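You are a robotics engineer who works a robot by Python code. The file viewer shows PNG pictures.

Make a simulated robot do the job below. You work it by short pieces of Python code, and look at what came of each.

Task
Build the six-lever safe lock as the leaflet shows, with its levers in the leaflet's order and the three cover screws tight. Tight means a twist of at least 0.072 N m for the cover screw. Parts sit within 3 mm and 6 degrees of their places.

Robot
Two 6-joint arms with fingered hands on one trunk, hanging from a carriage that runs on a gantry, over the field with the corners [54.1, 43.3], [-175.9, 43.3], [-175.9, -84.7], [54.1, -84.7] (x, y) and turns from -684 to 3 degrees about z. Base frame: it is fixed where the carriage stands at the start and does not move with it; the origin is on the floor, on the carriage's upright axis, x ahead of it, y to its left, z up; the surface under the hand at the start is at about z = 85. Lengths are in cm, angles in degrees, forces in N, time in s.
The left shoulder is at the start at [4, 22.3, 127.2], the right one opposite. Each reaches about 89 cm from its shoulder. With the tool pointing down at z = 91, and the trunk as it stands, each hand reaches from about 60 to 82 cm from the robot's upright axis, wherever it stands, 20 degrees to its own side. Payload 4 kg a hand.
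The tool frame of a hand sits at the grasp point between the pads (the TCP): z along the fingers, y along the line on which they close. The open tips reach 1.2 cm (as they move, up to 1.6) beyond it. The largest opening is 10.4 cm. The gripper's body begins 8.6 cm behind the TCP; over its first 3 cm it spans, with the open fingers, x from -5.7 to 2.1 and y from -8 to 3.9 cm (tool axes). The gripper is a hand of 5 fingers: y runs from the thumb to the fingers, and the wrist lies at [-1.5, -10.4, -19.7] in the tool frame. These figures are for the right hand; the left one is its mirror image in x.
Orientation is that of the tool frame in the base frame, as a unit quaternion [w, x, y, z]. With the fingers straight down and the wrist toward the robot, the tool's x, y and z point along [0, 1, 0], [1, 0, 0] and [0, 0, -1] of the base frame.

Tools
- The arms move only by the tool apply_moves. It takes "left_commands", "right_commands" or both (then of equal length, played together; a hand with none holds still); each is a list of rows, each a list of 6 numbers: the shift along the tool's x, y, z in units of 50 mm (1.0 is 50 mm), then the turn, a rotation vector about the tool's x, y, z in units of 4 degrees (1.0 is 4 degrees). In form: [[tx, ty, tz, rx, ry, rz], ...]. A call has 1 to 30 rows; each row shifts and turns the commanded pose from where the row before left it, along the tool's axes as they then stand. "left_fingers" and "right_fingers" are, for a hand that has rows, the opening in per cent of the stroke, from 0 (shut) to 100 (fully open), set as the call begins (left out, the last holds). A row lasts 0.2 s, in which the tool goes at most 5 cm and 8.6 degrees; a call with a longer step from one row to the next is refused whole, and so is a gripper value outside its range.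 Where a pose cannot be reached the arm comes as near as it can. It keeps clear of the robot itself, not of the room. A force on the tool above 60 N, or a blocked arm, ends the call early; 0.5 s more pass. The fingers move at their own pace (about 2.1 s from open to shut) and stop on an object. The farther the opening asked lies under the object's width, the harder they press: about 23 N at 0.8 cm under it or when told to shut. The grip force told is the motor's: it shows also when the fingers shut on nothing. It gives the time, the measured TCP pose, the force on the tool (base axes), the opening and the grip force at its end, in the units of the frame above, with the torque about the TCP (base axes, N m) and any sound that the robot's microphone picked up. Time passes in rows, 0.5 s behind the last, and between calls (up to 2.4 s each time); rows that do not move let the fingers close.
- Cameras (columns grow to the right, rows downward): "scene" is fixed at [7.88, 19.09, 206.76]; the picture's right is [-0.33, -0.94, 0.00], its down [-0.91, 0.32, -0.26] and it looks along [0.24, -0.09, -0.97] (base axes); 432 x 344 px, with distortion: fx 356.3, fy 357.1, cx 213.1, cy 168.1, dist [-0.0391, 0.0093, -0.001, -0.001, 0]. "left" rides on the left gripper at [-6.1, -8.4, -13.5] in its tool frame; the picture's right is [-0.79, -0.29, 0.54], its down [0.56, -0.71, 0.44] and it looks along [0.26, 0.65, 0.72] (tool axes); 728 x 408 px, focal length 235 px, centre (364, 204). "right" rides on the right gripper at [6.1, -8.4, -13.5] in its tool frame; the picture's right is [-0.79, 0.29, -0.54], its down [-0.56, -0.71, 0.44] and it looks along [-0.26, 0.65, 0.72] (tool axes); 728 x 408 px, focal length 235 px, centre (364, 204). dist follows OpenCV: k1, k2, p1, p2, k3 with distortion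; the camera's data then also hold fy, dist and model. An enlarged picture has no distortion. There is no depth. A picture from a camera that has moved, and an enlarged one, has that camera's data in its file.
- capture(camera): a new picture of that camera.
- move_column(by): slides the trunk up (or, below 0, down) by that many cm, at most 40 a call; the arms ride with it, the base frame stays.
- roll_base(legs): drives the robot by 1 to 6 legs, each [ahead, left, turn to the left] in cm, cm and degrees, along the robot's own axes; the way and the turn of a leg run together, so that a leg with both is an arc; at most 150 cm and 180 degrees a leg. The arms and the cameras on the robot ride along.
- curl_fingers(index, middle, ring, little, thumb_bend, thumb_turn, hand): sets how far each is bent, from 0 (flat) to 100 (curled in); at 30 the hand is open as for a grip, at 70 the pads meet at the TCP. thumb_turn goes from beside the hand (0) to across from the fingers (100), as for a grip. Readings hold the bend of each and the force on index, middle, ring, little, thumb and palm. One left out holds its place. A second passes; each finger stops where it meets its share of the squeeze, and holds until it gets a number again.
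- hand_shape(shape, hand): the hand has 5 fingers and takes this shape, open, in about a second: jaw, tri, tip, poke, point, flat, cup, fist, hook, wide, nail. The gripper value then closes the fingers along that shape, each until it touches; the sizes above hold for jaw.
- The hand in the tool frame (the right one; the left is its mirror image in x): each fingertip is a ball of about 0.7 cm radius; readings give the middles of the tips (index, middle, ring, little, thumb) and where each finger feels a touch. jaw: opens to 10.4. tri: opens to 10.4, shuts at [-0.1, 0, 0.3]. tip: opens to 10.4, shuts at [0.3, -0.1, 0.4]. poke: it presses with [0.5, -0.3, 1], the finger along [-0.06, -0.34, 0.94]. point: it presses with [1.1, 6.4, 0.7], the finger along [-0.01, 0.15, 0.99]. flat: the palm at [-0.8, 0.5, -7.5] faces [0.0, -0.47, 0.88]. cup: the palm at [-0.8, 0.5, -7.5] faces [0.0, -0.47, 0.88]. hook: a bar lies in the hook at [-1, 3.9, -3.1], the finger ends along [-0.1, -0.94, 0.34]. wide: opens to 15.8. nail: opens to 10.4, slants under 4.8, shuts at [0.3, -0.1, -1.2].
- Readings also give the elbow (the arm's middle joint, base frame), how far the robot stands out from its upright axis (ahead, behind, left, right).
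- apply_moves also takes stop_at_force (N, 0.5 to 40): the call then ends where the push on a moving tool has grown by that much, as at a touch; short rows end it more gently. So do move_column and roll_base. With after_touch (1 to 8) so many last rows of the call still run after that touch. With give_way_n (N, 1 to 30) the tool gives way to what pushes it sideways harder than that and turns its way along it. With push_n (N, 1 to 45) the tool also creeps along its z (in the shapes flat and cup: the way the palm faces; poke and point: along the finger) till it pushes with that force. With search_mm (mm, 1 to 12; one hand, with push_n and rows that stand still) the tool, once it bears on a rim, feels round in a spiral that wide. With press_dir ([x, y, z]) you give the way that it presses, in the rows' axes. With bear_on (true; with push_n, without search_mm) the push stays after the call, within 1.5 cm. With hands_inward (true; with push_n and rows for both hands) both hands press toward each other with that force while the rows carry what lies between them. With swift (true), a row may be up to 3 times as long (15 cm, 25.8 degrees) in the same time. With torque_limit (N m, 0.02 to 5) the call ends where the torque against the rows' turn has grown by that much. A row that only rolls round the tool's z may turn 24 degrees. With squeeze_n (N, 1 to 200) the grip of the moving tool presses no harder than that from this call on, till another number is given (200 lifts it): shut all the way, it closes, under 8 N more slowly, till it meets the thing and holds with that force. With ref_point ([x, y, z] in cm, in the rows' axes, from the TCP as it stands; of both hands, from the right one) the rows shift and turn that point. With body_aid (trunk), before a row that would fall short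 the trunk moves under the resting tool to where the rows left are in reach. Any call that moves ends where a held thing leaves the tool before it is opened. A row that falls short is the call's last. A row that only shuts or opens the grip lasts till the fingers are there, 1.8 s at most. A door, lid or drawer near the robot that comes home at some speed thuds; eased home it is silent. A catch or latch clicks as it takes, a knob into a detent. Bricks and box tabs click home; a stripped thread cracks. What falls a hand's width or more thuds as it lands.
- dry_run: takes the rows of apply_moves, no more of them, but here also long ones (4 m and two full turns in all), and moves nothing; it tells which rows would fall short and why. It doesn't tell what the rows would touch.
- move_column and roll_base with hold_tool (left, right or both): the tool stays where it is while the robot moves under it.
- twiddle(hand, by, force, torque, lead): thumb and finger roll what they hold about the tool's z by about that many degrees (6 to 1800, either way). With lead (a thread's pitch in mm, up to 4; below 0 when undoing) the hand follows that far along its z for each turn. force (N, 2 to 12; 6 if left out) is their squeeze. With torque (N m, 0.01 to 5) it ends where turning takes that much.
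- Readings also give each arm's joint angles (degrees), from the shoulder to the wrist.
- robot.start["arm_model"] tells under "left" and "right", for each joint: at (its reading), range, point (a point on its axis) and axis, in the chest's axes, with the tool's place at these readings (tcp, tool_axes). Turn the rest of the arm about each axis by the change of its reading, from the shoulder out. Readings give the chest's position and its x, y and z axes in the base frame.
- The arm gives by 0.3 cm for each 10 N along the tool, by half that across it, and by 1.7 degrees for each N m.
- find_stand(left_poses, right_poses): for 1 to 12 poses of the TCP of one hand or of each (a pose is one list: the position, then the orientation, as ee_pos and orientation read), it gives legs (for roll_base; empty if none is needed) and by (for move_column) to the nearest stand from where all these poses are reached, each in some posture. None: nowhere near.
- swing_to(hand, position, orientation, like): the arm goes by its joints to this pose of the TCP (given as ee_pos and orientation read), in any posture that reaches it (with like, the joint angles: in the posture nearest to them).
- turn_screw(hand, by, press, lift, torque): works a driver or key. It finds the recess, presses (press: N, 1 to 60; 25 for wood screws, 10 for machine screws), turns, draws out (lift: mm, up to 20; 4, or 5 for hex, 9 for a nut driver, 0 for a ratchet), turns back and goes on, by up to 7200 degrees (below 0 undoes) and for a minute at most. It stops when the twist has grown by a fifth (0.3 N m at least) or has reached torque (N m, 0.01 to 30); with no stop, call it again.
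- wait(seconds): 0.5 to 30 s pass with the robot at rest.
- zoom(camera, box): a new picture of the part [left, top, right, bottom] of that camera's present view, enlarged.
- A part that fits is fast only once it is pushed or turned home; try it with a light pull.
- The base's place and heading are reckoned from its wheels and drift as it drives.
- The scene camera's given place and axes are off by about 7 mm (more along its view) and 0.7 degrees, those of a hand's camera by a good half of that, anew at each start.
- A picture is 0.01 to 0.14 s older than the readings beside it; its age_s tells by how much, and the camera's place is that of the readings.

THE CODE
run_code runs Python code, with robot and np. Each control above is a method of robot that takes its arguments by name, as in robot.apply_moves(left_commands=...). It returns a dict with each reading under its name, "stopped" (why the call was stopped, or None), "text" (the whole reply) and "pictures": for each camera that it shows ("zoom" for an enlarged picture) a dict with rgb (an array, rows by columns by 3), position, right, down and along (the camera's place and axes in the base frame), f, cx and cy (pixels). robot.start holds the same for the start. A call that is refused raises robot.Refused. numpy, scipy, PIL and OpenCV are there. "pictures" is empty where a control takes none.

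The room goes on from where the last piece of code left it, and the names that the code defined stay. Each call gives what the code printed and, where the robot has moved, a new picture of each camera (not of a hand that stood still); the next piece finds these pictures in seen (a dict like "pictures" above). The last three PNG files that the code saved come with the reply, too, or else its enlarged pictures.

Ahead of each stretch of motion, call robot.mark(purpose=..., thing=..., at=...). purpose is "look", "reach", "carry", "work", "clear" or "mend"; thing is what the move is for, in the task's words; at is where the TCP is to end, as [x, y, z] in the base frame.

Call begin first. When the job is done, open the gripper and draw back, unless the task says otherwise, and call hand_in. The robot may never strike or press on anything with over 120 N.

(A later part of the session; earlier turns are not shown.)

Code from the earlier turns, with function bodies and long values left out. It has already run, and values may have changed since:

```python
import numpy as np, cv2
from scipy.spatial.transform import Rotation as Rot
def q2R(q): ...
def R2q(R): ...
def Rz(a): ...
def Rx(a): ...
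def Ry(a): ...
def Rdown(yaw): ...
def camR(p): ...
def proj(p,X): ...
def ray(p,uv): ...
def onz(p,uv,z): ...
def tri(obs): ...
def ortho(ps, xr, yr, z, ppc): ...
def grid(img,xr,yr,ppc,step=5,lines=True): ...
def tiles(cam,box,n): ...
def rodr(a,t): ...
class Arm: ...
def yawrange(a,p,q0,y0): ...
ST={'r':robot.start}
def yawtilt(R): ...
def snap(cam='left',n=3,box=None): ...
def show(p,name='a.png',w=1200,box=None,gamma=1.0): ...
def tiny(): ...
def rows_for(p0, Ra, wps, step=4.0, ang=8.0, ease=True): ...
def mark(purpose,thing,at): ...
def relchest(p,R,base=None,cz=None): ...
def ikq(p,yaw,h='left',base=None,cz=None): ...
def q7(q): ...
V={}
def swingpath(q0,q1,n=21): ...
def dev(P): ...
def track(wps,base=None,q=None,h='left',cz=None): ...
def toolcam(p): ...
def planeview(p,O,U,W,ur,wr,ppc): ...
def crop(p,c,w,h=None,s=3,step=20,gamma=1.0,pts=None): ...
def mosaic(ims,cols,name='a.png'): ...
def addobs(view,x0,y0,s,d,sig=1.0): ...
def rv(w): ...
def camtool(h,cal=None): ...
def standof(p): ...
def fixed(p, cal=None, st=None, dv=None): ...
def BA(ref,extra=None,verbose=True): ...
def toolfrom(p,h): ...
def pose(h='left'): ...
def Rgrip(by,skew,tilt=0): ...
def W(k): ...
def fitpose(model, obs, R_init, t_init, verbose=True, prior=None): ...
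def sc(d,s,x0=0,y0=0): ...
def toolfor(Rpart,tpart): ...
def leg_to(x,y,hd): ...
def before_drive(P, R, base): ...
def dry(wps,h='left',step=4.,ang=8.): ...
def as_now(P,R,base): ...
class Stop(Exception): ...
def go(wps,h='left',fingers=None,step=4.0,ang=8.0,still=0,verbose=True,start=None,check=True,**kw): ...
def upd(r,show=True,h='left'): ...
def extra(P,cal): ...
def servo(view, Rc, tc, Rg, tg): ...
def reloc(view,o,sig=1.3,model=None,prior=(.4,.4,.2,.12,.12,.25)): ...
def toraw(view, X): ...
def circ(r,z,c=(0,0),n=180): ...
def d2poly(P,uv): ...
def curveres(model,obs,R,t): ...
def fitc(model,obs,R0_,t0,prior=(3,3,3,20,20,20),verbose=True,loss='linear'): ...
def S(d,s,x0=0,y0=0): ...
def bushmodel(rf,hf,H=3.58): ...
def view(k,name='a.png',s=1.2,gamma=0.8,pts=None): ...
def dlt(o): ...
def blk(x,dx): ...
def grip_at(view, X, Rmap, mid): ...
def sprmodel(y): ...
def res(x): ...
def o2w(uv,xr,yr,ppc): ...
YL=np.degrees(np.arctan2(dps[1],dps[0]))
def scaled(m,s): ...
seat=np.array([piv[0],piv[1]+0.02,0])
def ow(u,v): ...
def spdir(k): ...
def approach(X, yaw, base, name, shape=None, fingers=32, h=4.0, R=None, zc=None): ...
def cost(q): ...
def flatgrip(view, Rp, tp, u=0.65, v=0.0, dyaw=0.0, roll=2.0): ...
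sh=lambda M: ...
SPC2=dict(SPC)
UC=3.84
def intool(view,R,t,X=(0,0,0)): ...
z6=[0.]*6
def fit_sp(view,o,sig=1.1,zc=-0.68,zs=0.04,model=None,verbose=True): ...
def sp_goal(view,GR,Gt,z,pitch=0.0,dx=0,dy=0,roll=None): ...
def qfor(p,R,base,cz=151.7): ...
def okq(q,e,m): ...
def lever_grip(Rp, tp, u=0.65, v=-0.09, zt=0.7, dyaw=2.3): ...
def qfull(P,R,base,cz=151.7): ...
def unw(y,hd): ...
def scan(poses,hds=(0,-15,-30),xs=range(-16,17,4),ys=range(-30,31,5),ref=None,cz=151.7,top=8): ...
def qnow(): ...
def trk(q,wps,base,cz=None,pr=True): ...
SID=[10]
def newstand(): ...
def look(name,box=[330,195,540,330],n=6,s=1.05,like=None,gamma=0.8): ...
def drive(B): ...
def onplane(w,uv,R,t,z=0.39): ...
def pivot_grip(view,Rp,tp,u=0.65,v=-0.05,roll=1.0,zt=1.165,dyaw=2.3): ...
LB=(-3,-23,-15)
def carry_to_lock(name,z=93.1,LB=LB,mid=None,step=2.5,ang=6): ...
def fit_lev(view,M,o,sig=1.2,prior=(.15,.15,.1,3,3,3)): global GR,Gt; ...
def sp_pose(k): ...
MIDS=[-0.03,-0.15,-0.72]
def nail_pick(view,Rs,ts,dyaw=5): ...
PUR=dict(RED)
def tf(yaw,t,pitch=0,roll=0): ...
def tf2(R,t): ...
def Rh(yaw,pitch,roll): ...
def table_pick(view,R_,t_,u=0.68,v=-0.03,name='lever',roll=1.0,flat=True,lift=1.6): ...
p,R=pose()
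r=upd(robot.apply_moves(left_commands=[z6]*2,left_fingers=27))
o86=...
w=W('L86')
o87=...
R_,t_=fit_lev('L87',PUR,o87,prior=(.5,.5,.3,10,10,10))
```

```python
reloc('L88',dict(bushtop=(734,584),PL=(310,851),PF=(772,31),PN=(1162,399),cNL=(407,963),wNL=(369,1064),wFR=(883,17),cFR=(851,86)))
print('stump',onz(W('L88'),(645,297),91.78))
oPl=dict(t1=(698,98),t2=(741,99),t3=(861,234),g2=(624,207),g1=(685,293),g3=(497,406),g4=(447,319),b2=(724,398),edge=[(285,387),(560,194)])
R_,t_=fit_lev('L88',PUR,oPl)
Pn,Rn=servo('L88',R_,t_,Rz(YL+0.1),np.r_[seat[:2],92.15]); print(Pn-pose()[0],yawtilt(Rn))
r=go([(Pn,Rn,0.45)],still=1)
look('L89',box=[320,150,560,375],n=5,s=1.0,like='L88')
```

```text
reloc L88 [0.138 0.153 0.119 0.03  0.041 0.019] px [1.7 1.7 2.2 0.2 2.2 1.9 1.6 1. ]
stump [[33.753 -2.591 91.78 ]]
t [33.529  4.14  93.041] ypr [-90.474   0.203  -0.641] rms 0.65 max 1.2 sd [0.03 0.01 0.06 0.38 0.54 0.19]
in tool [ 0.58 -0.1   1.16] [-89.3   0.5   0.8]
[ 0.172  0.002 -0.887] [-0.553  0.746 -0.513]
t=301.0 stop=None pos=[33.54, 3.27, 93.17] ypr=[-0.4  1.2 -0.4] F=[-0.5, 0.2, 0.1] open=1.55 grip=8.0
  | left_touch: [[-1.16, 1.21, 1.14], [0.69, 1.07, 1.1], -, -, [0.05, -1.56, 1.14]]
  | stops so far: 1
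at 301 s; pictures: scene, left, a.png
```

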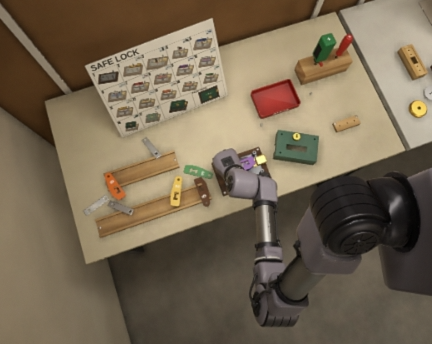

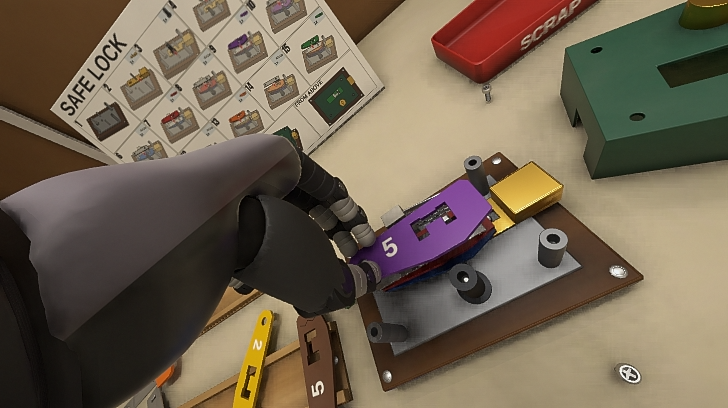

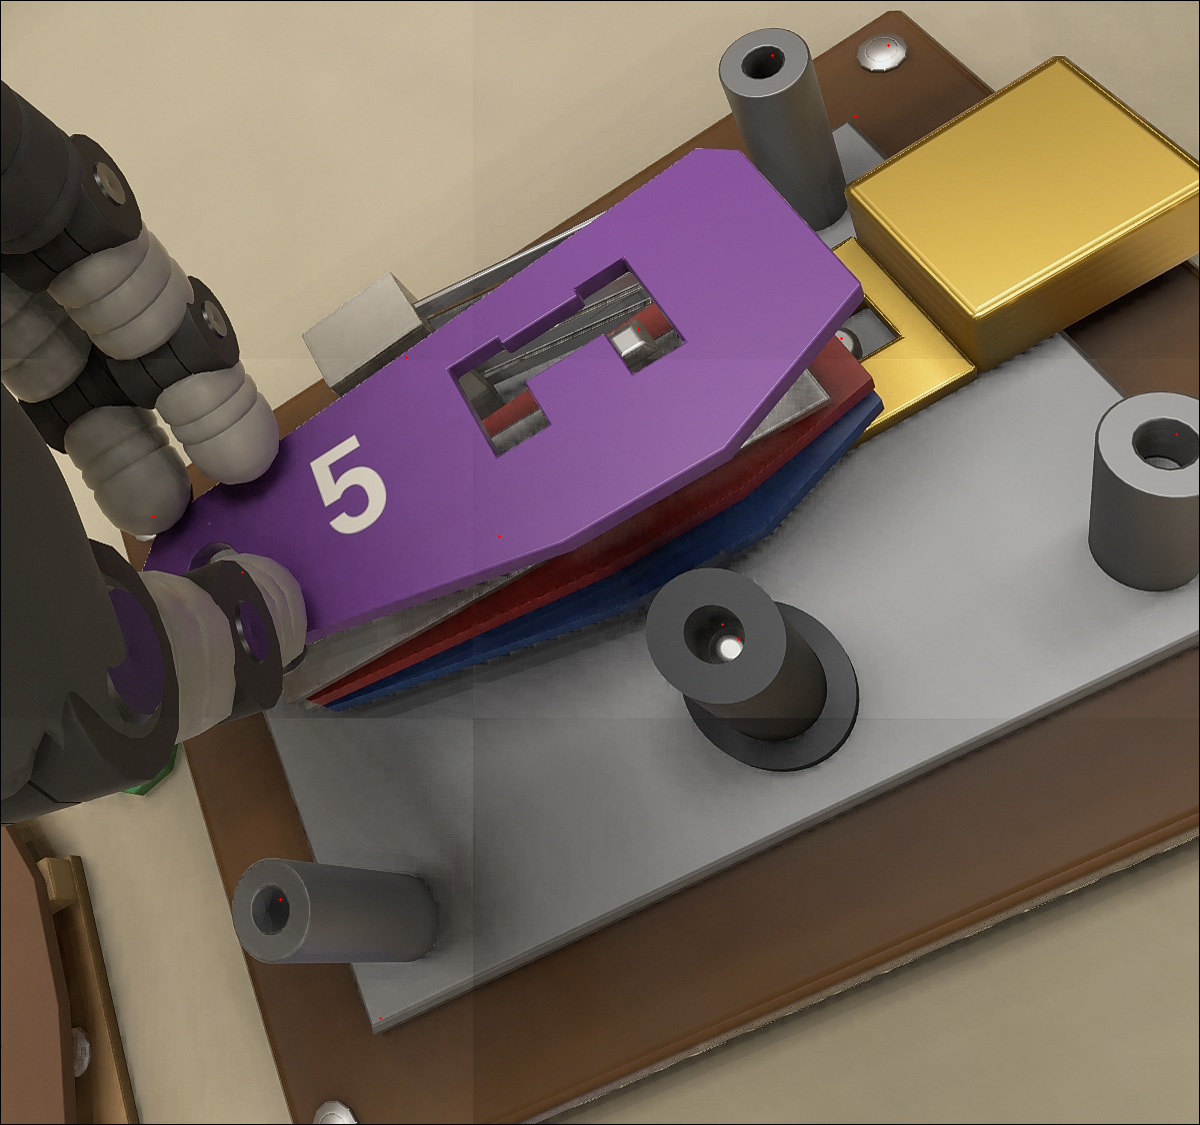

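```python
reloc('L89',dict(bushtop=(716,635),PL=(271,910),PF=(764,62),PN=(1164,444),cNL=(374,1029),wFR=(882,52),cFR=(848,123)))
print('stump',onz(W('L89'),(628,342),91.78))
R_,t_=fit_lev('L89',PUR,{k:np.array(v)+[0,50] for k,v in oPl.items()})
def slide_down(view,R_,t_,zseat,dyaw=0.1):
    Pn,Rn=servo(view,R_,t_,Rz(YL+dyaw),np.r_[seat[:2],92.15]); print('corr',Pn-pose()[0])
    if np.linalg.norm((Pn-pose()[0])[:2])>0.3: raise Stop('large correction')
    d=zseat-92.15
    r=go([(Pn+[0,0,-0.1],Rn,0.2),(Pn+[0,0,-1.0],Rn,0.3),(Pn+[0,0,min(d+0.4,-1.05)],Rn,0.5),(Pn+[0,0,d-0.1],Rn,0.25)],stop_at_force=2.5)
    print(r['left_fingertips'],r['left_finger forces'])
slide_down('L89',R_,t_,89.31)
look('L90',box=[320,130,560,355],n=5,s=1.0,like='L89')
```

```text
reloc L89 [ 0.206 -0.     0.083  0.005 -0.029 -0.122] px [2.3 0.7 1.7 2.3 1.  0.9 0.6]
stump [[33.675 -2.559 91.78 ]]
t [33.619  4.024 92.177] ypr [-90.054   0.03   -0.144] rms 0.65 max 1.2 sd [0.03 0.01 0.05 0.38 0.54 0.19]
in tool [ 0.58 -0.1   1.17] [-89.3   0.4   0.8]
corr [ 0.087  0.114 -0.027]
t=303.7 stop=stopped in row 9 (left hand): the force on the tool changed by as much as was asked; the commanded pose now lies on the row's line, as far along as the tool got pos=[33.78, 3.52, 90.53] ypr=[-0.3  0.6 -0.7] F=[1.4, -0.2, 2.7] open=1.28 grip=8.8
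  | left_touch: [[-1.07, 1.1, 1.08], [0.67, 1.04, 1.07], -, -, [0.09, -1.63, 1.12]]
  | stops so far: 1
  | stopped in row 9 (left hand): the force on the tool changed by as much as was asked; the commanded pose now lies on the row's line, as far along as the tool got
[[-0.63, 1.09, 0.34], [1.01, 1.19, 0.41], [2.72, -0.39, -6.62], [4.31, -0.73, -7.13], [0.03, -1.33, 0.23]] [1.9, 4.4, 0.0, 0.0, 5.8, 0.0]
at 304 s; pictures: scene, left, a.png
```

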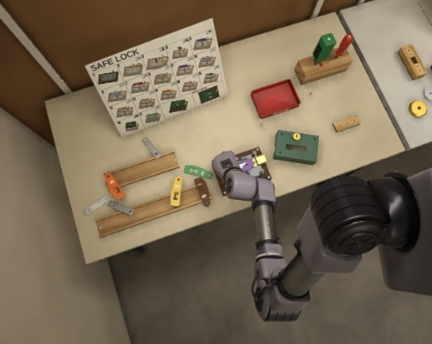

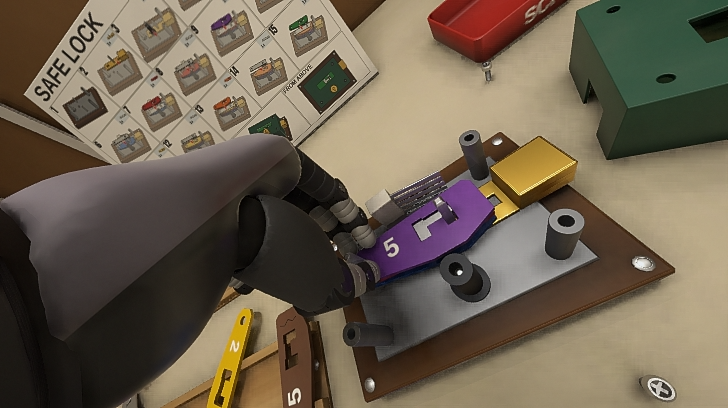

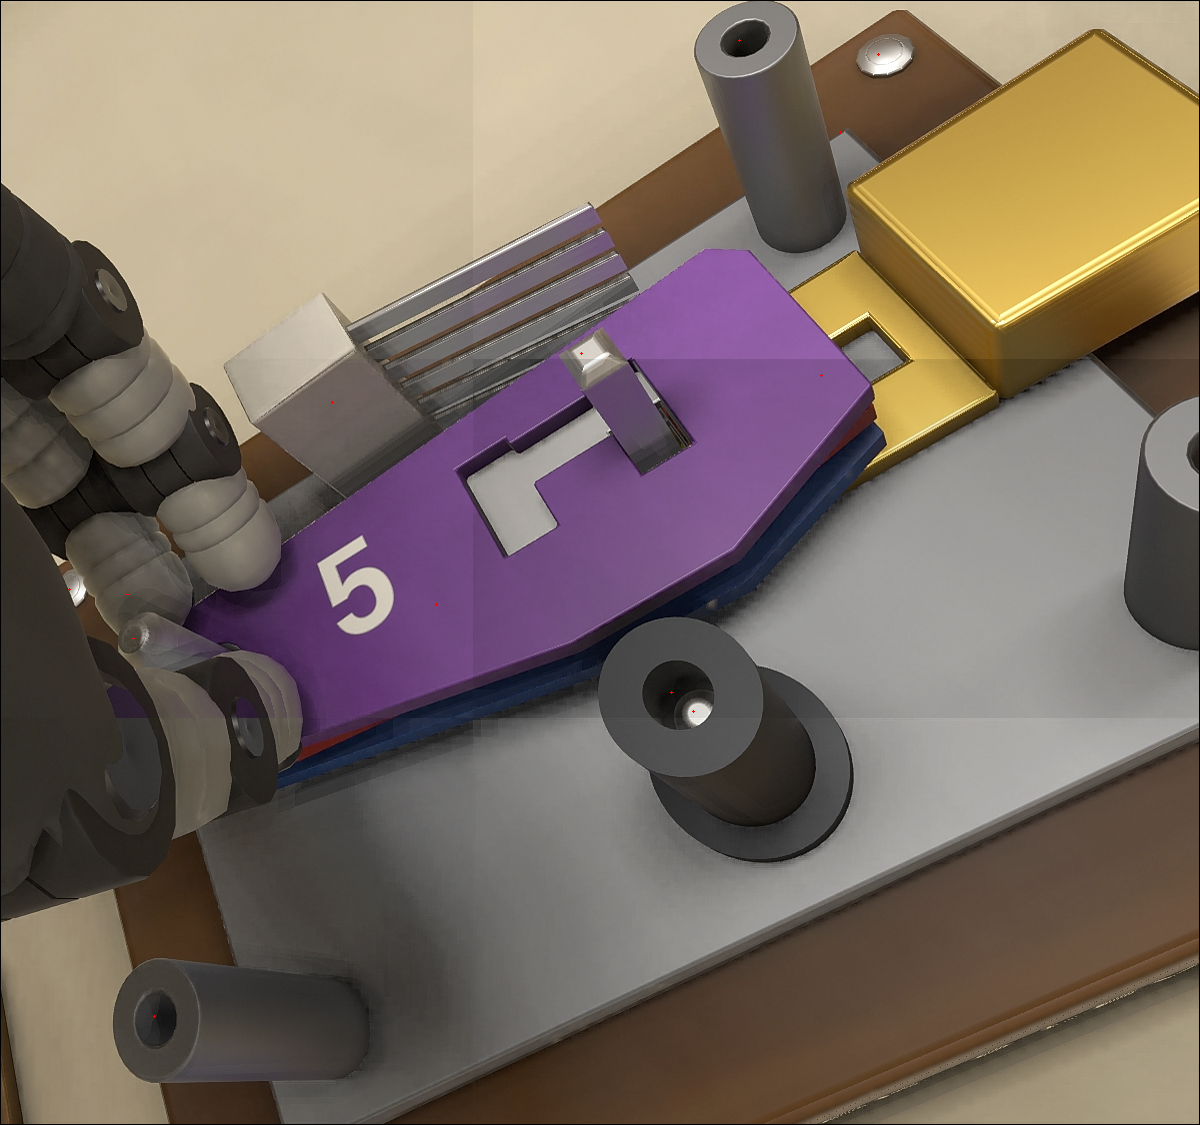

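```python
reloc('L90',dict(bushtop=(680,696),PL=(156,1019),PF=(746,38),wFR=(886,55),cFR=(847,129)))
R_,t_=fit_lev('L90',PUR,dict(t1=(704,248),t2=(749,250),t3=(872,382),g2=(632,358),g1=(694,442),g3=(506,557),g4=(455,470),b2=(735,548)))
Rs,ts=sp_pose('S2'); yaw=Rot.from_matrix(Rs).as_euler('ZYX',degrees=True)[0]+95-360
com=Rs@[UC,0,0]+ts; Rg=Rdown(yaw); Pg=com-Rg@MIDS; print(Pg,yaw)
b=ST['r']['robot x, y, heading']; p,R=pose()
q0=trk(qnow(),[(p+[0,0,3.8],R),(p+[0,1.5,5.2],Rdown(-30))],b)
for B in [(4,14,-30),(8,12,-30),(0,16,-30),(4,18,-30),(8,16,-25),(10,14,-20),(6,10,-30)]:
    print(B,end=' '); q=trk(q0,[(Pg+[0,-2,7],Rdown(-120)),(Pg+[0,0,3],Rg),(Pg,Rg),(Pg+[0,0,4],Rg)],B)
```

```text
reloc L90 [ 0.261  0.059  0.029 -0.036 -0.001 -0.012] px [1.8 1.1 1.  2.2 2.1]
t [33.765  4.098 89.339] ypr [-89.188   0.563   0.072] rms 0.57 max 1.3 sd [0.03 0.01 0.06 0.44 0.62 0.19]
in tool [ 0.49 -0.21  1.13] [-88.8   1.1   0.8]
[38.273 50.455 84.68 ] -157.42335070710945
q [-38.  32. 115.  27. -37.  -2.] margin 28 J2min 13 err 0.00 ymax 19 maxstep 9
(4, 14, -30) q [ -27.   45.   85.   73.  -86. -140.] margin 20 J2min 38 err 0.00 ymax 62 maxstep 16
(8, 12, -30) q [ -36.   47.   88.   76.  -80. -141.] margin 14 J2min 38 err 0.00 ymax 61 maxstep 18
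(0, 16, -30) q [ -18.   41.   79.   69.  -92. -141.] margin 23 J2min 36 err 0.00 ymax 63 maxstep 15
(4, 18, -30) q [ -25.   41.   89.   69.  -89. -135.] margin 22 J2min 34 err 0.00 ymax 65 maxstep 14
(8, 16, -25) q [ -26.   38.   91.   65.  -92. -137.] margin 22 J2min 32 err 0.00 ymax 65 maxstep 13
(10, 14, -20) q [ -23.   36.   90.   60.  -96. -141.] margin 19 J2min 30 err 0.00 ymax 63 maxstep 13
(6, 10, -30) q [ -32.   48.   83.   78.  -82. -145.] margin 16 J2min 39 err 0.00 ymax 59 maxstep 19
at 304 s; pictures: none, as the robot has not moved
```

```python
B=(3,14,-25); trk(q0,[(Pg+[0,-2,7],Rdown(-120)),(Pg+[0,0,3],Rg),(Pg,Rg),(Pg+[0,0,4],Rg)],B)
def leave_lock(name,yaw,up=3.8,open_=23):
    p,R=pose(); mark('clear',name,np.r_[p[0],p[1]+1.5,95.6])
    r=upd(robot.apply_moves(left_commands=[z6]*2,left_fingers=open_),False); print(r['left_finger forces'])
    r=go([(p+[0,0,0.6],R,0.6),(np.r_[p[:2],93.9],R,1.8),(np.r_[p[0],p[1]+1.5,95.6],Rdown(yaw),2.5)])
leave_lock('purple lever',-24)
mark('reach','spacer',Pg)
upd(robot.hand_shape(shape='nail',hand='left'),False)
drive(B)
r=go([(Pg+[0,-2,6],Rdown(-120),3),(Pg+[0,0,1.6],Rg,1.2)],fingers=30,still=1,ang=8.3); print(r['left_fingertips'])
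look('L91')
V['S27']=snap('scene',6,box=[205,140,277,197]); show(V['S27'],'b.png',w=900,gamma=0.8)
```

```text
q [ -16.   39.   81.   65.  -95. -143.] margin 20 J2min 33 err 0.00 ymax 62 maxstep 13
[0.0, 0.0, 0.0, 0.0, 0.0, 0.0]
t=306.8 stop=None pos=[33.73, 5.04, 95.7] ypr=[-24.   -0.2   0.1] F=[0.6, -0.5, 0.4] open=2.33 grip=0.1
  | stops so far: 1
t=310.3 stop=None pos=[43.74, 35.5, 95.6] ypr=[-33.5  -0.2   0. ] F=[0.3, 0.6, -0.7] open=9.56 grip=0.1
  | stops so far: 1
base [2.9, 13.42, -25.0]
t=314.1 stop=None pos=[38.36, 50.26, 86.19] ypr=[-157.4   -0.4    0. ] F=[-0.3, -0.6, 0.7] open=3.18 grip=0.0
  | stops so far: 1
[[-0.79, 2.23, -1.17], [0.98, -0.32, -4.63], [2.66, -0.7, -5.53], [4.18, -0.98, -6.14], [-0.09, -2.31, -1.3]]
at 314 s; pictures: scene, right, left, a.png, b.png
```

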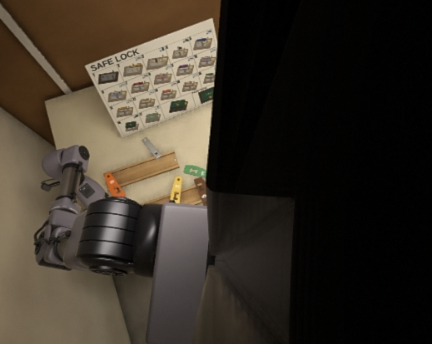

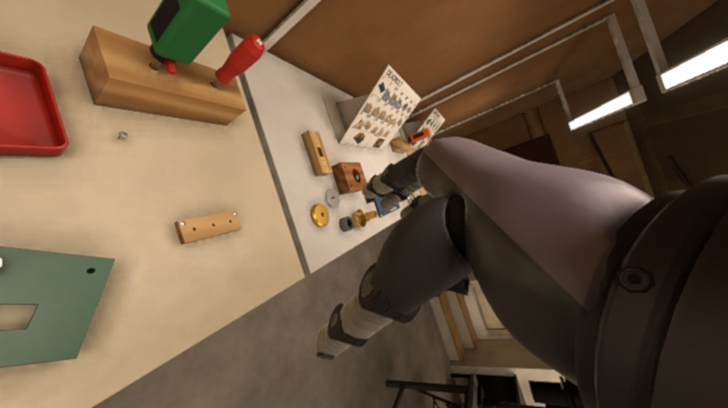

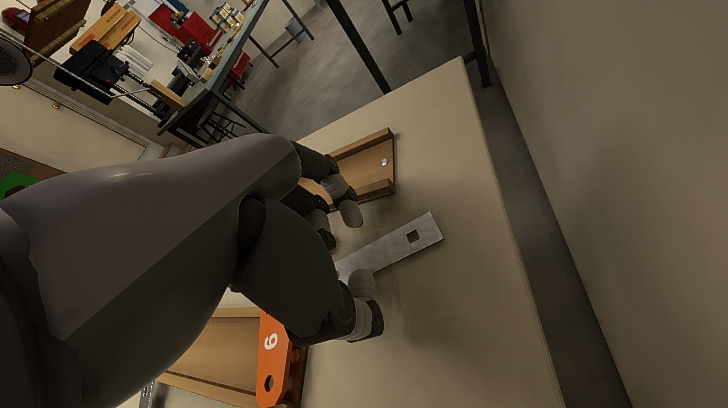

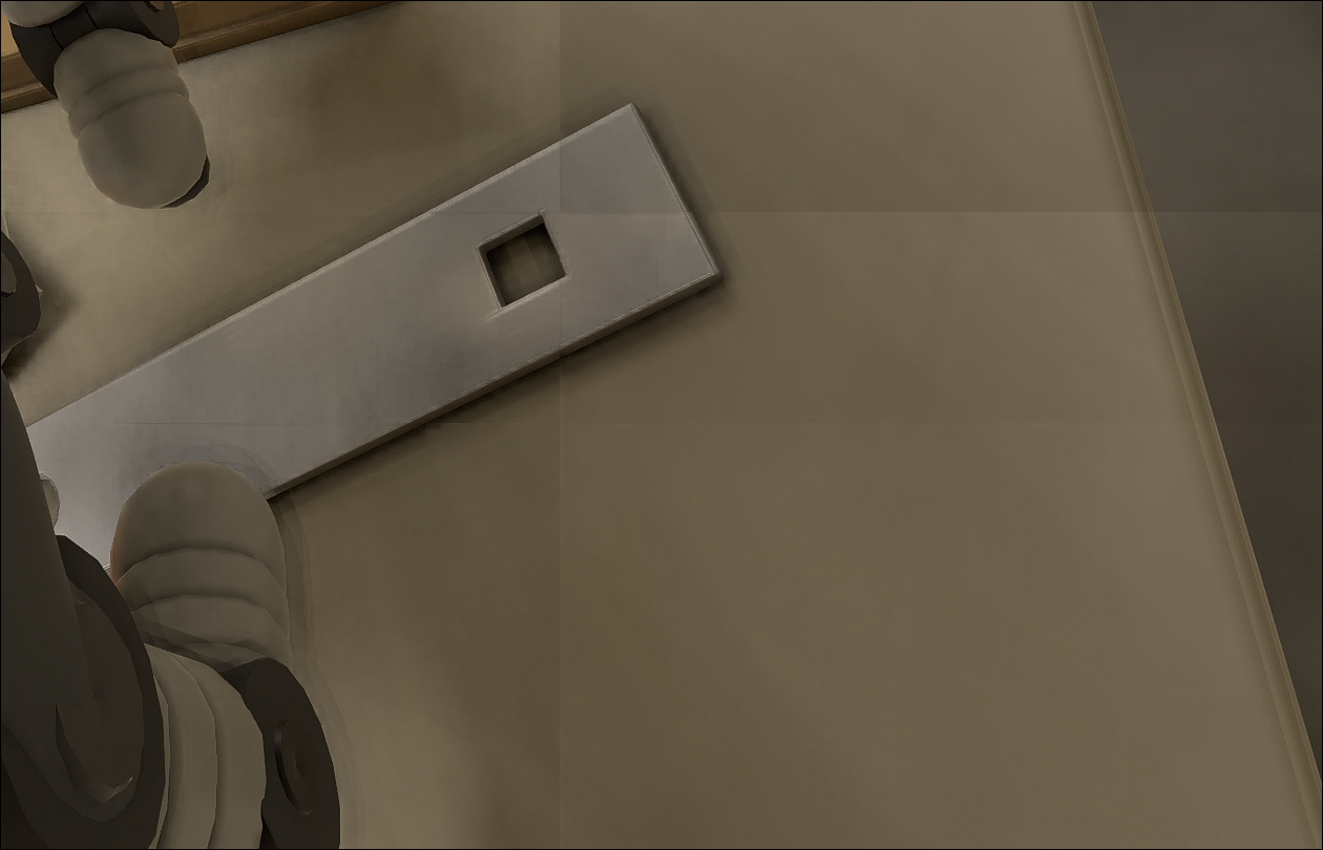

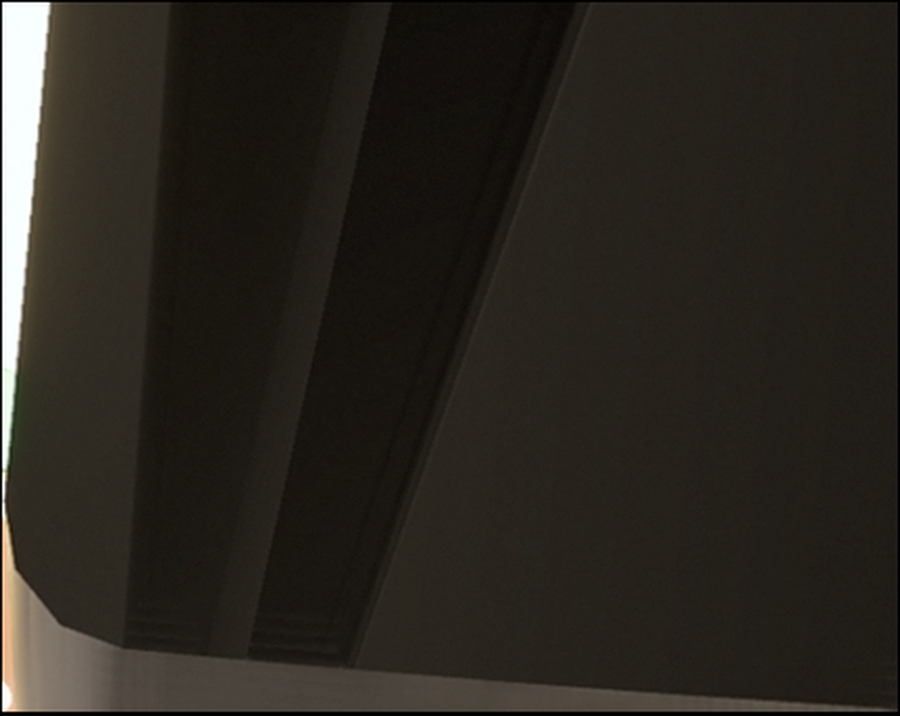

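```python
o=S(dict(b=(632,102),d=(717,273),q1=(477,247),q2=(543,212),q3=(567,275),q4=(501,309),near=[(300,476),(500,378)],far=[(100,387),(400,229)]),1.05)
Rs,ts=fitc(SPC2,[(W('L91'),o,1.3)],Rs,ts,prior=(2,2,.15,.15,.15,10))
print(intool('L91',Rs,ts,[UC,0,0])[0])
print(onplane(W('L91'),np.array([(59,502)])/1.05,Rs,ts,0.17))
print('rib',onz(W('L91'),np.array([(185,60),(400,2)])/1.05,85.3))
```

```text
t [39.038 47.271 85.176] ypr [107.63   -0.003  -0.027] rms 0.64 max 1.7 sd [0.03 0.02 0.06 0.15 0.15 0.16]
[-0.652  0.036  1.087]
[[ 0.34 -0.05  0.17]]
rib [[33.165 49.045 85.3  ]
 [33.233 52.306 85.3  ]]
at 314 s; pictures: none, as the robot has not moved
```

```python
try: nail_pick('L91',Rs,ts)
finally: look('L92')
```

```text
Pg [37.748 50.845 84.457]
t=316.1 stop=stopped in row 7 (left hand): the force on the tool changed by as much as was asked; the commanded pose now lies on the row's line, as far along as the tool got pos=[37.96, 50.89, 84.55] ypr=[-157.4    0.5   -0.3] F=[1.4, -0.3, 1.5] open=3.06 grip=0.0
  | left_touch: [[-1.11, 1.8, -0.53], -, -, -, [-0.41, -1.87, -0.48]]
  | stops so far: 1
  | stopped in row 7 (left hand): the force on the tool changed by as much as was asked; the commanded pose now lies on the row's line, as far along as the tool got
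[1.6, 0.0, 0.1, 0.0, 0.4, 0.0]
t=319.1 stop=None pos=[37.87, 50.87, 84.5] ypr=[-157.4    0.6   -0.3] F=[-0.41, 0.12, 2.95] open=1.54 grip=4.9
  | left_touch: [[-0.28, 0.83, -0.62], -, -, -, [0.25, -1.38, -0.63]]
  | stops so far: 1
[[-0.72, 1.28, -1.27], [0.99, -0.28, -5.69], [2.67, -0.59, -6.35], [4.18, -0.93, -6.9], [-0.03, -1.92, -1.28]] [5.1, 0.0, 0.1, 0.0, 5.3, 0.1]
t=320.3 stop=None pos=[37.89, 50.85, 86.83] ypr=[-157.4    0.6   -0.3] F=[-1.0, -0.5, 0.3] open=1.54 grip=4.8
  | left_touch: [[-0.34, 0.79, -0.56], -, -, -, [0.4, -1.29, -0.55]]
  | stops so far: 1
[[-0.73, 1.19, -1.22], [0.99, -0.28, -5.69], [2.67, -0.59, -6.35], [4.18, -0.93, -6.9], [-0.03, -1.92, -1.28]] [4.4, 0.0, 0.1, 0.1, 4.3, 0.1]
at 320 s; pictures: scene, left, a.png
```

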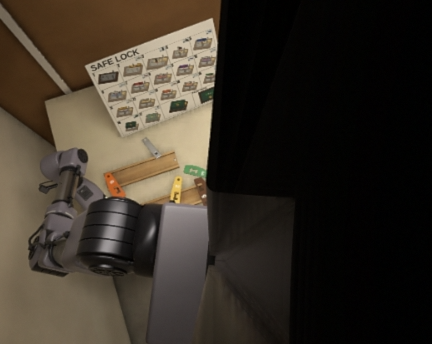

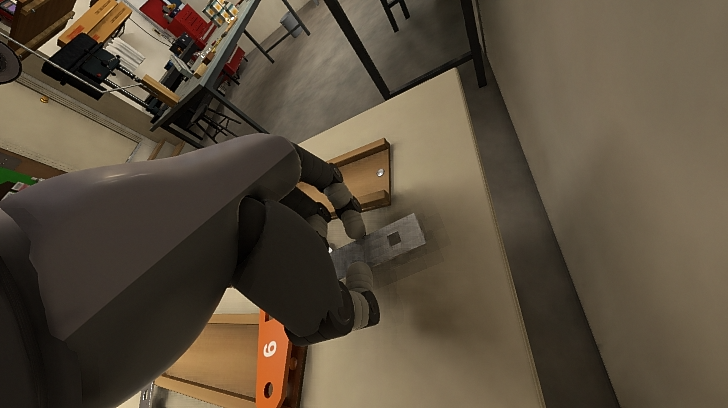

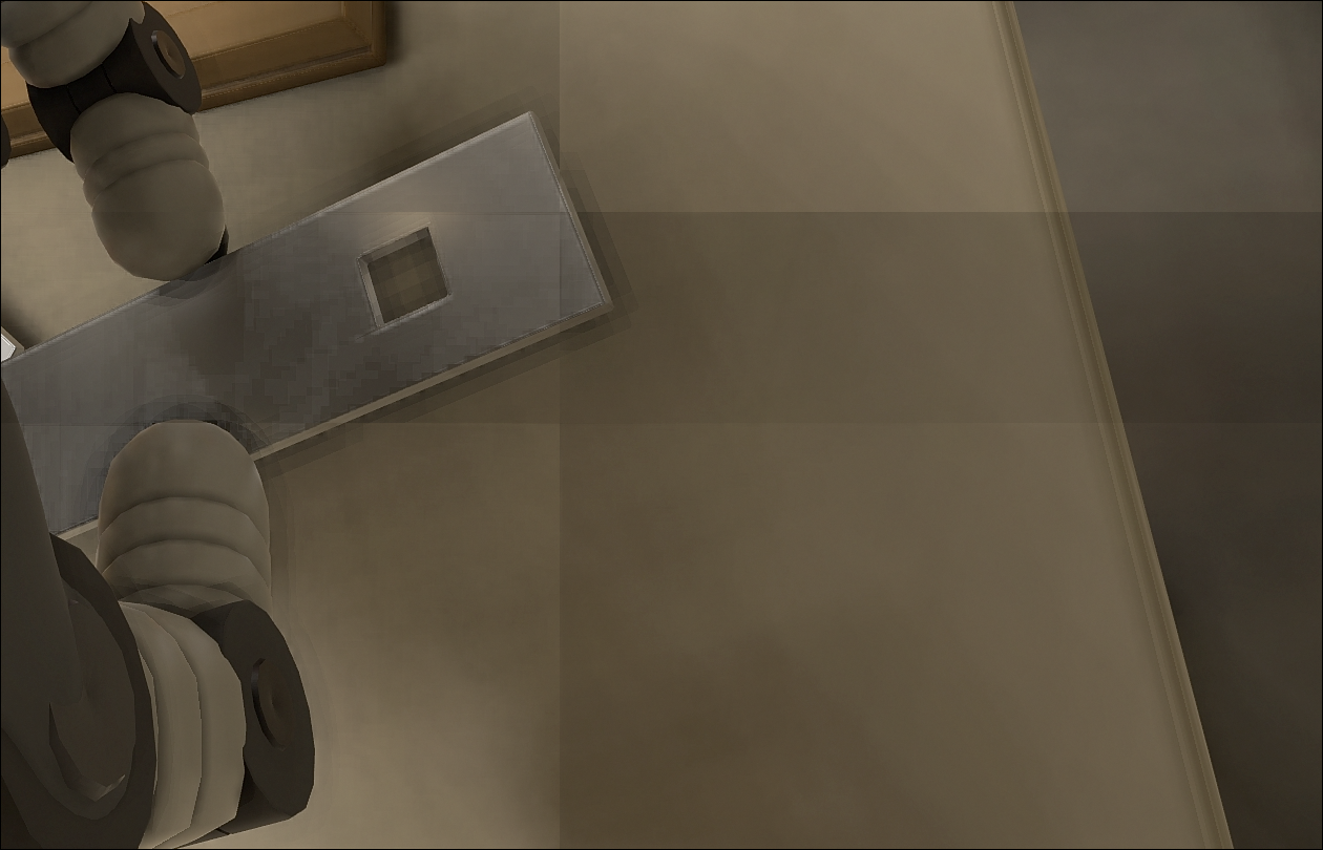

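```python
o=S(dict(b=(531,110),d=(606,303),q1=(356,258),q2=(429,225),q3=(452,297),q4=(378,330),near=[(300,436),(500,349)],far=[(100,316),(400,173)]),1.05)
GR,Gt=fit_sp('L92',o,zs=0.06)
p,R=pose()
carry_to_lock('spacer',z=93.2,step=1.8,ang=7.5,mid=[(p+[2.5,-8,4.5],Rdown(-85),1.8)])
look('L93',box=[320,175,560,400],n=5,s=1.0)
```

```text
L92 com in tool [ 0.15 -0.21 -0.67] ypr [-97.3   1.5   1.1] rms 0.82
q [-30.   3. 107. -15. -45.  33.] margin 19 J2min 3 err 0.00 ymax 61 maxstep 13
t=325.9 stop=stopped in row 24 (left hand): the held thing left the tool; the commanded pose is now the measured one pos=[43.57, 29.95, 92.54] ypr=[-2.5  1.  -1.6] F=[0.5, -1.1, 0.3] open=0.02 grip=0.1
  | stops so far: 1
  | stopped in row 24 (left hand): the held thing left the tool; the commanded pose is now the measured one
[0.0, 0.0, 0.0, 0.0, 0.1, 0.0]
Traceback (most recent call last):
  File "code197", line 4, in <module>
    carry_to_lock('spacer',z=93.2,step=1.8,ang=7.5,mid=[(p+[2.5,-8,4.5],Rdown(-85),1.8)])
    ~~~~~~~~~~~~~^^^^^^^^^^^^^^^^^^^^^^^^^^^^^^^^^^^^^^^^^^^^^^^^^^^^^^^^^^^^^^^^^^^^^^^^
  File "code160", line 11, in carry_to_lock
    if r['stopped'] or r['left_finger forces'][4]<2: raise Stop('check')
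                                                     ^^^^^^^^^^^^^^^^^^^
Stop: check
at 326 s; pictures: scene, left
```

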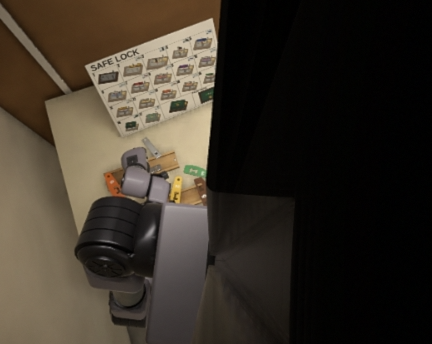

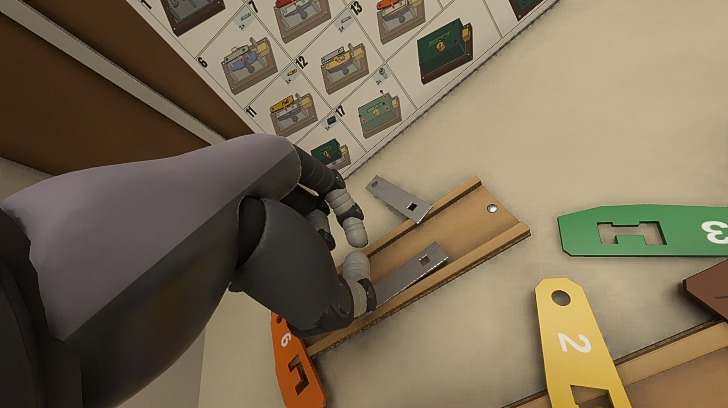

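```python
Rt=Rz(YL)@GR.T; Pt=np.array([seat[0],seat[1],93.2])-Rt@Gt; print(before_drive(Pt,Rt,LB)[0],ST['r']['left_joint angles'])
print(ST['r']['text'][-400:])
look('L93',box=[310,165,540,345],n=5,s=1.1)
```

```text
[43.301 29.852 92.526] [-28.8, 3.0, 0.0, 106.5, -14.6, -44.9, 32.5]
urn about the tool's z of: [150.0, -120.0]
trunk travel left (down, up): [-68.9, 11.1]
robot x, y, heading: [2.91, 13.46, -25.0]
stands out: [50.4, 15.9, 38.6, 40.8]
chest position: [2.89, 13.77, 151.64]
chest axes: [[0.9077, -0.4196, 0.0], [0.4196, 0.9077, 0.0], [0.0, 0.0, 1.0]]
stops so far: 1
stopped in row 24 (left hand): the held thing left the tool; the commanded pose is now the measured one
at 326 s; pictures: a.png
```

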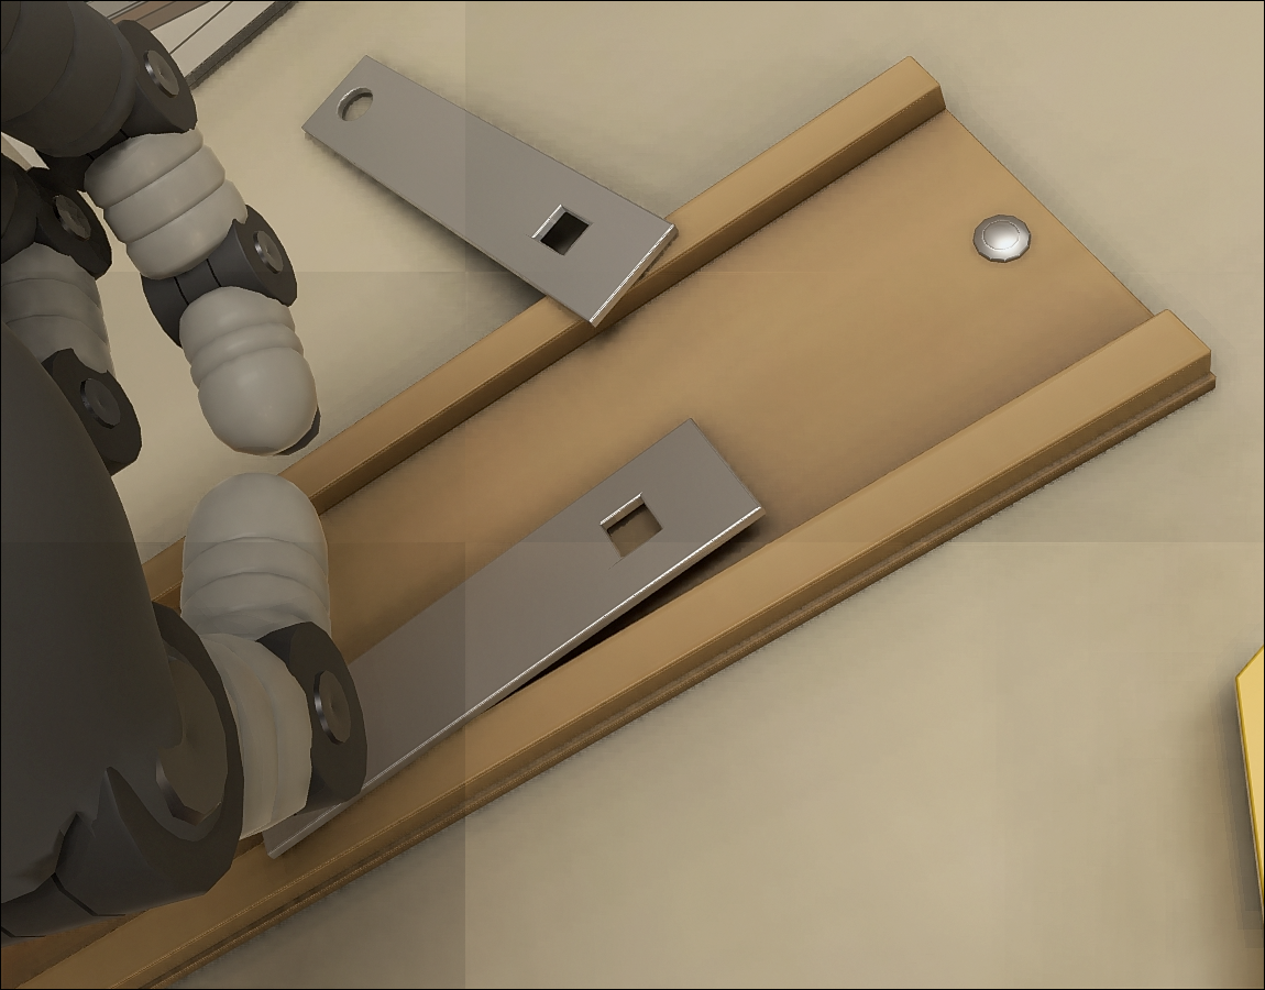

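```python
w=W('L93')
oD=S(dict(b=(691,418),d=(764,510),q1=(600,523),q2=(641,492),q3=(662,529),q4=(620,560),e=(272,857),far=[(350,663)],near=[(500,697)]),1.1)
Rd,td=fitc(SPC2,[(w,oD,1.2)],Rz(-85)@Rx(-15),np.array([43,33,86.2]),prior=(3,3,1,25,25,20))
for k in 'abde': print(k,(Rd@(SPC2[k]*[1,1,0])+td).round(2))
print('com',Rd@[UC,0,0]+td)
o1=S(dict(c=(356,104),a=(366,55),e=(303,128),b=(677,230),d=(594,325),q1=(562,204),q2=(592,222),q3=(563,254),q4=(531,237)),1.1)
R1,t1=fitc(SPC2,[(w,o1,1.2)],Rz(-160)@Ry(-8),np.array([55.2,27.7,85.5]),prior=(3,3,1,25,25,20))
for k in 'abde': print(k,(R1@(SPC2[k]*[1,1,0])+t1).round(2))
print('com',R1@[UC,0,0]+t1)
zt=86.55
print('near rib',onz(w,np.array([(1168,309),(1210,351),(500,705),(150,965)])/1.1,zt)); print('far rib',onz(w,np.array([(910,56),(940,85),(150,558),(320,482)])/1.1,zt))
print(w['tp'])
```

```text
t [42.968 34.017 86.122] ypr [-85.51    0.668 -15.957] rms 1.11 max 2.2 sd [0.02 0.02 0.05 0.89 0.75 0.35]
a [43.95 35.   85.83]
b [44.69 25.58 85.72]
d [42.58 25.41 86.32]
e [41.84 34.83 86.43]
com [43.268 30.189 86.077]
t [55.073 27.928 85.312] ypr [-160.06    -6.822   -3.262] rms 1.28 max 3.0 sd [0.14 0.03 0.14 0.86 0.58 0.19]
a [56.28 27.2  85.14]
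b [47.46 24.   86.27]
d [46.72 26.07 86.39]
e [55.55 29.27 85.27]
com [51.489 26.628 85.768]
near rib [[42.101 19.443 86.55 ]
 [41.363 19.453 86.55 ]
 [42.117 30.352 86.55 ]
 [41.418 37.539 86.55 ]]
far rib [[47.635 19.421 86.55 ]
 [46.885 19.419 86.55 ]
 [47.748 35.425 86.55 ]
 [47.091 31.676 86.55 ]]
[43.666 29.927 92.378]
at 326 s; pictures: none, as the robot has not moved
```

```python
sq=Rd@[6.755,0,0.17]+td; print(sq)
mark('mend','spacer',sq+[0,6,1])
r=upd(robot.hand_shape(shape='point',hand='left')); print(r['left_fingertips'],r['left_bend'])
V['L94']=snap('left',3,box=[150,60,500,400]); V['L94']['stand']=SID[0]; view('L94',s=1.0)
```

```text
[43.543 27.284 86.207]
t=327.5 stop=None pos=[43.55, 29.96, 92.55] ypr=[-2.5  1.  -1.6] F=[-0.6, -0.1, 0.6] open=9.62 grip=0.2
  | stops so far: 1
[[-1.23, 6.36, -0.12], [0.94, -0.7, -5.5], [2.63, -1.09, -5.68], [4.16, -1.05, -6.08], [-1.91, 3.26, -2.7]] [28.0, 98.0, 96.0, 96.0, 95.0, 85.0]
at 328 s; pictures: scene, left, a.png
```

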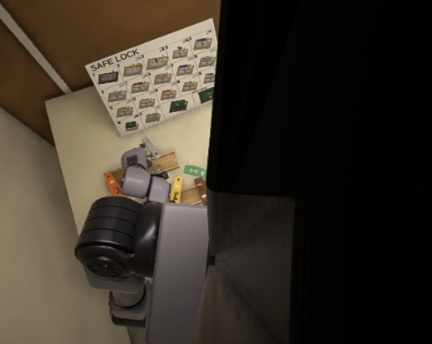

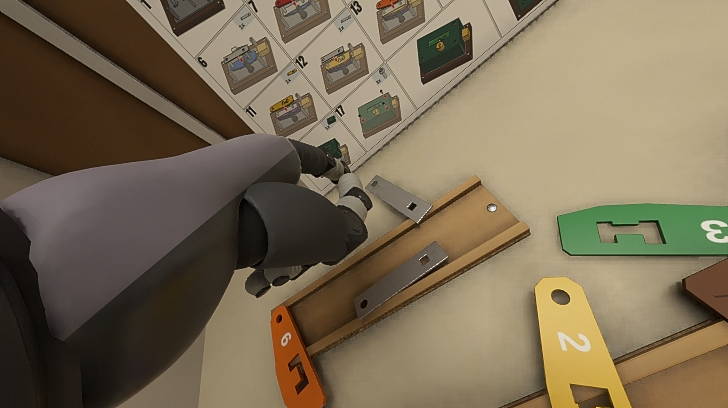

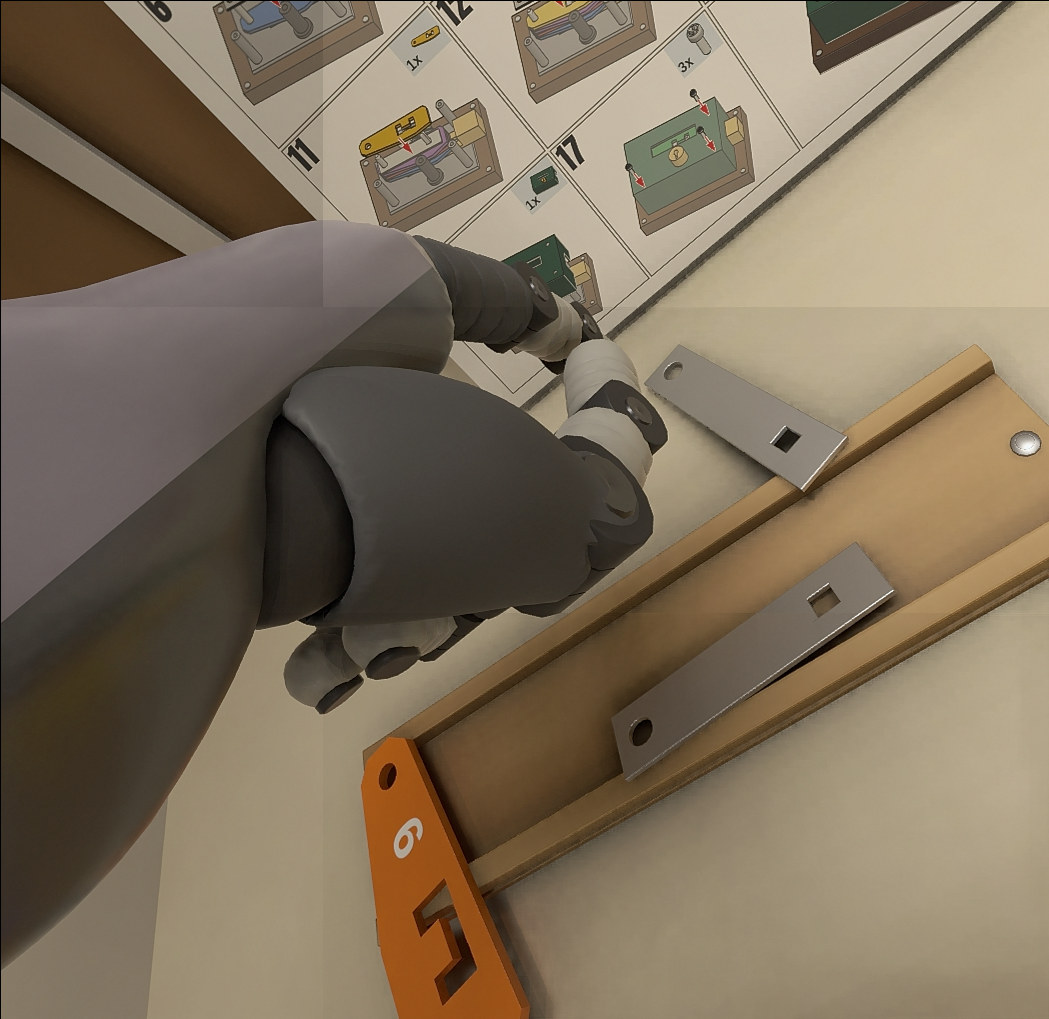

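```python
w=W('L94'); C=w['tR'].T@(w['position']-w['tp'])
def rayt(uv): d=w['tR'].T@np.atleast_2d(ray(w,uv))[0]; return d/np.linalg.norm(d)
print(w['tR'].T@(w['position']-w['tp']), proj(w,w['tp']+w['tR']@np.array([-1.91,3.26,-2.7])),proj(w,w['tp']+w['tR']@np.array([-1.23,6.36,-0.12])))
for nm,uv in (('IP',(622,412)),('MCP',(598,505))):
    d=rayt(np.array(uv))
    print(nm,[(k,(C+d*k).round(1).tolist()) for k in (11,12,13,14,15)])
print(np.linalg.norm(np.array([-1.91,3.26,-2.7])-C))
```

```text
[ -6.269  -7.993 -13.349] [[601.177 391.279]] [[608.194 374.937]]
IP [(11, [-3.4, -0.6, -5.7]), (12, [-3.1, 0.1, -5.0]), (13, [-2.8, 0.7, -4.4]), (14, [-2.6, 1.4, -3.7]), (15, [-2.3, 2.1, -3.0])]
MCP [(11, [-2.3, -1.6, -5.4]), (12, [-1.9, -1.0, -4.6]), (13, [-1.6, -0.4, -3.9]), (14, [-1.2, 0.2, -3.2]), (15, [-0.8, 0.8, -2.5])]
16.093810464626632
at 328 s; pictures: none, as the robot has not moved
```

```python
TIP=np.array([-1.2,6.36,-0.12])
def point_pose(view,X,yaw,lean=17):
    Rm=Rdown(yaw)@Rx(-lean); return grip_at(view,np.array(X)+[0,0,0.55],Rm,TIP)
b=ST['r']['robot x, y, heading']
P0,Rq=point_pose('L94',sq,-72); print(P0,yawtilt(Rq),Rq@[0,0.15,0.99])
P1,_=point_pose('L94',[45,10.8,85.45],-72)
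q=trk(qnow(),[(P0+[0,0,2],Rq),(P0,Rq)],b); q=trk(q,[(P1,Rq)],b)
```

```text
[42.816 33.406 84.782] [-72. -17.   0.] [ 0.134 -0.412 -0.903]
q [-21.  32.  79. 103. -45. -99.] margin 29 J2min 6 err 0.00 ymax 54 maxstep 19
q [-12.  11.  82.  69. -46. -82.] margin 34 J2min 11 err 0.00 ymax 50 maxstep 6
at 328 s; pictures: none, as the robot has not moved
```

```python
mark('mend','spacer',P0)
r=go([(P0+[0,0,3.2],Rdown(-62)@Rx(-14),2.0),(P0+[0,0,0.8],Rq,1.2)],ang=7.5)
r=go([(P0+[0,0,-0.9],Rq,0.3)],stop_at_force=2.5); print(r['left_fingertips'],r['left_finger forces'])
V['L95']=snap('left',4,box=[300,100,520,300]); V['L95']['stand']=SID[0]; view('L95',s=1.3)
```

```text
t=330.4 stop=None pos=[42.71, 33.44, 85.67] ypr=[-71.8 -17.3  -0.1] F=[-0.1, -0.3, 0.2] open=9.62 grip=0.1
  | stops so far: 1
t=332.3 stop=stopped in row 6 (left hand): the force on the tool changed by as much as was asked; the commanded pose now lies on the row's line, as far along as the tool got pos=[42.82, 33.23, 84.19] ypr=[-71.8 -17.3  -0.2] F=[-0.6, 0.7, 1.9] open=0.0 grip=0.1
  | left_touch: [[-1.0, 6.28, 0.53], -, -, -, -]
  | stops so far: 1
  | stopped in row 6 (left hand): the force on the tool changed by as much as was asked; the commanded pose now lies on the row's line, as far along as the tool got
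[[-1.18, 6.32, 0.02], [0.93, -0.68, -5.73], [2.56, -0.94, -6.28], [4.22, -1.05, -6.79], [-1.77, 3.02, -2.63]] [1.5, 0.0, 0.0, 0.0, 0.0, 0.1]
at 332 s; pictures: scene, left, a.png
```

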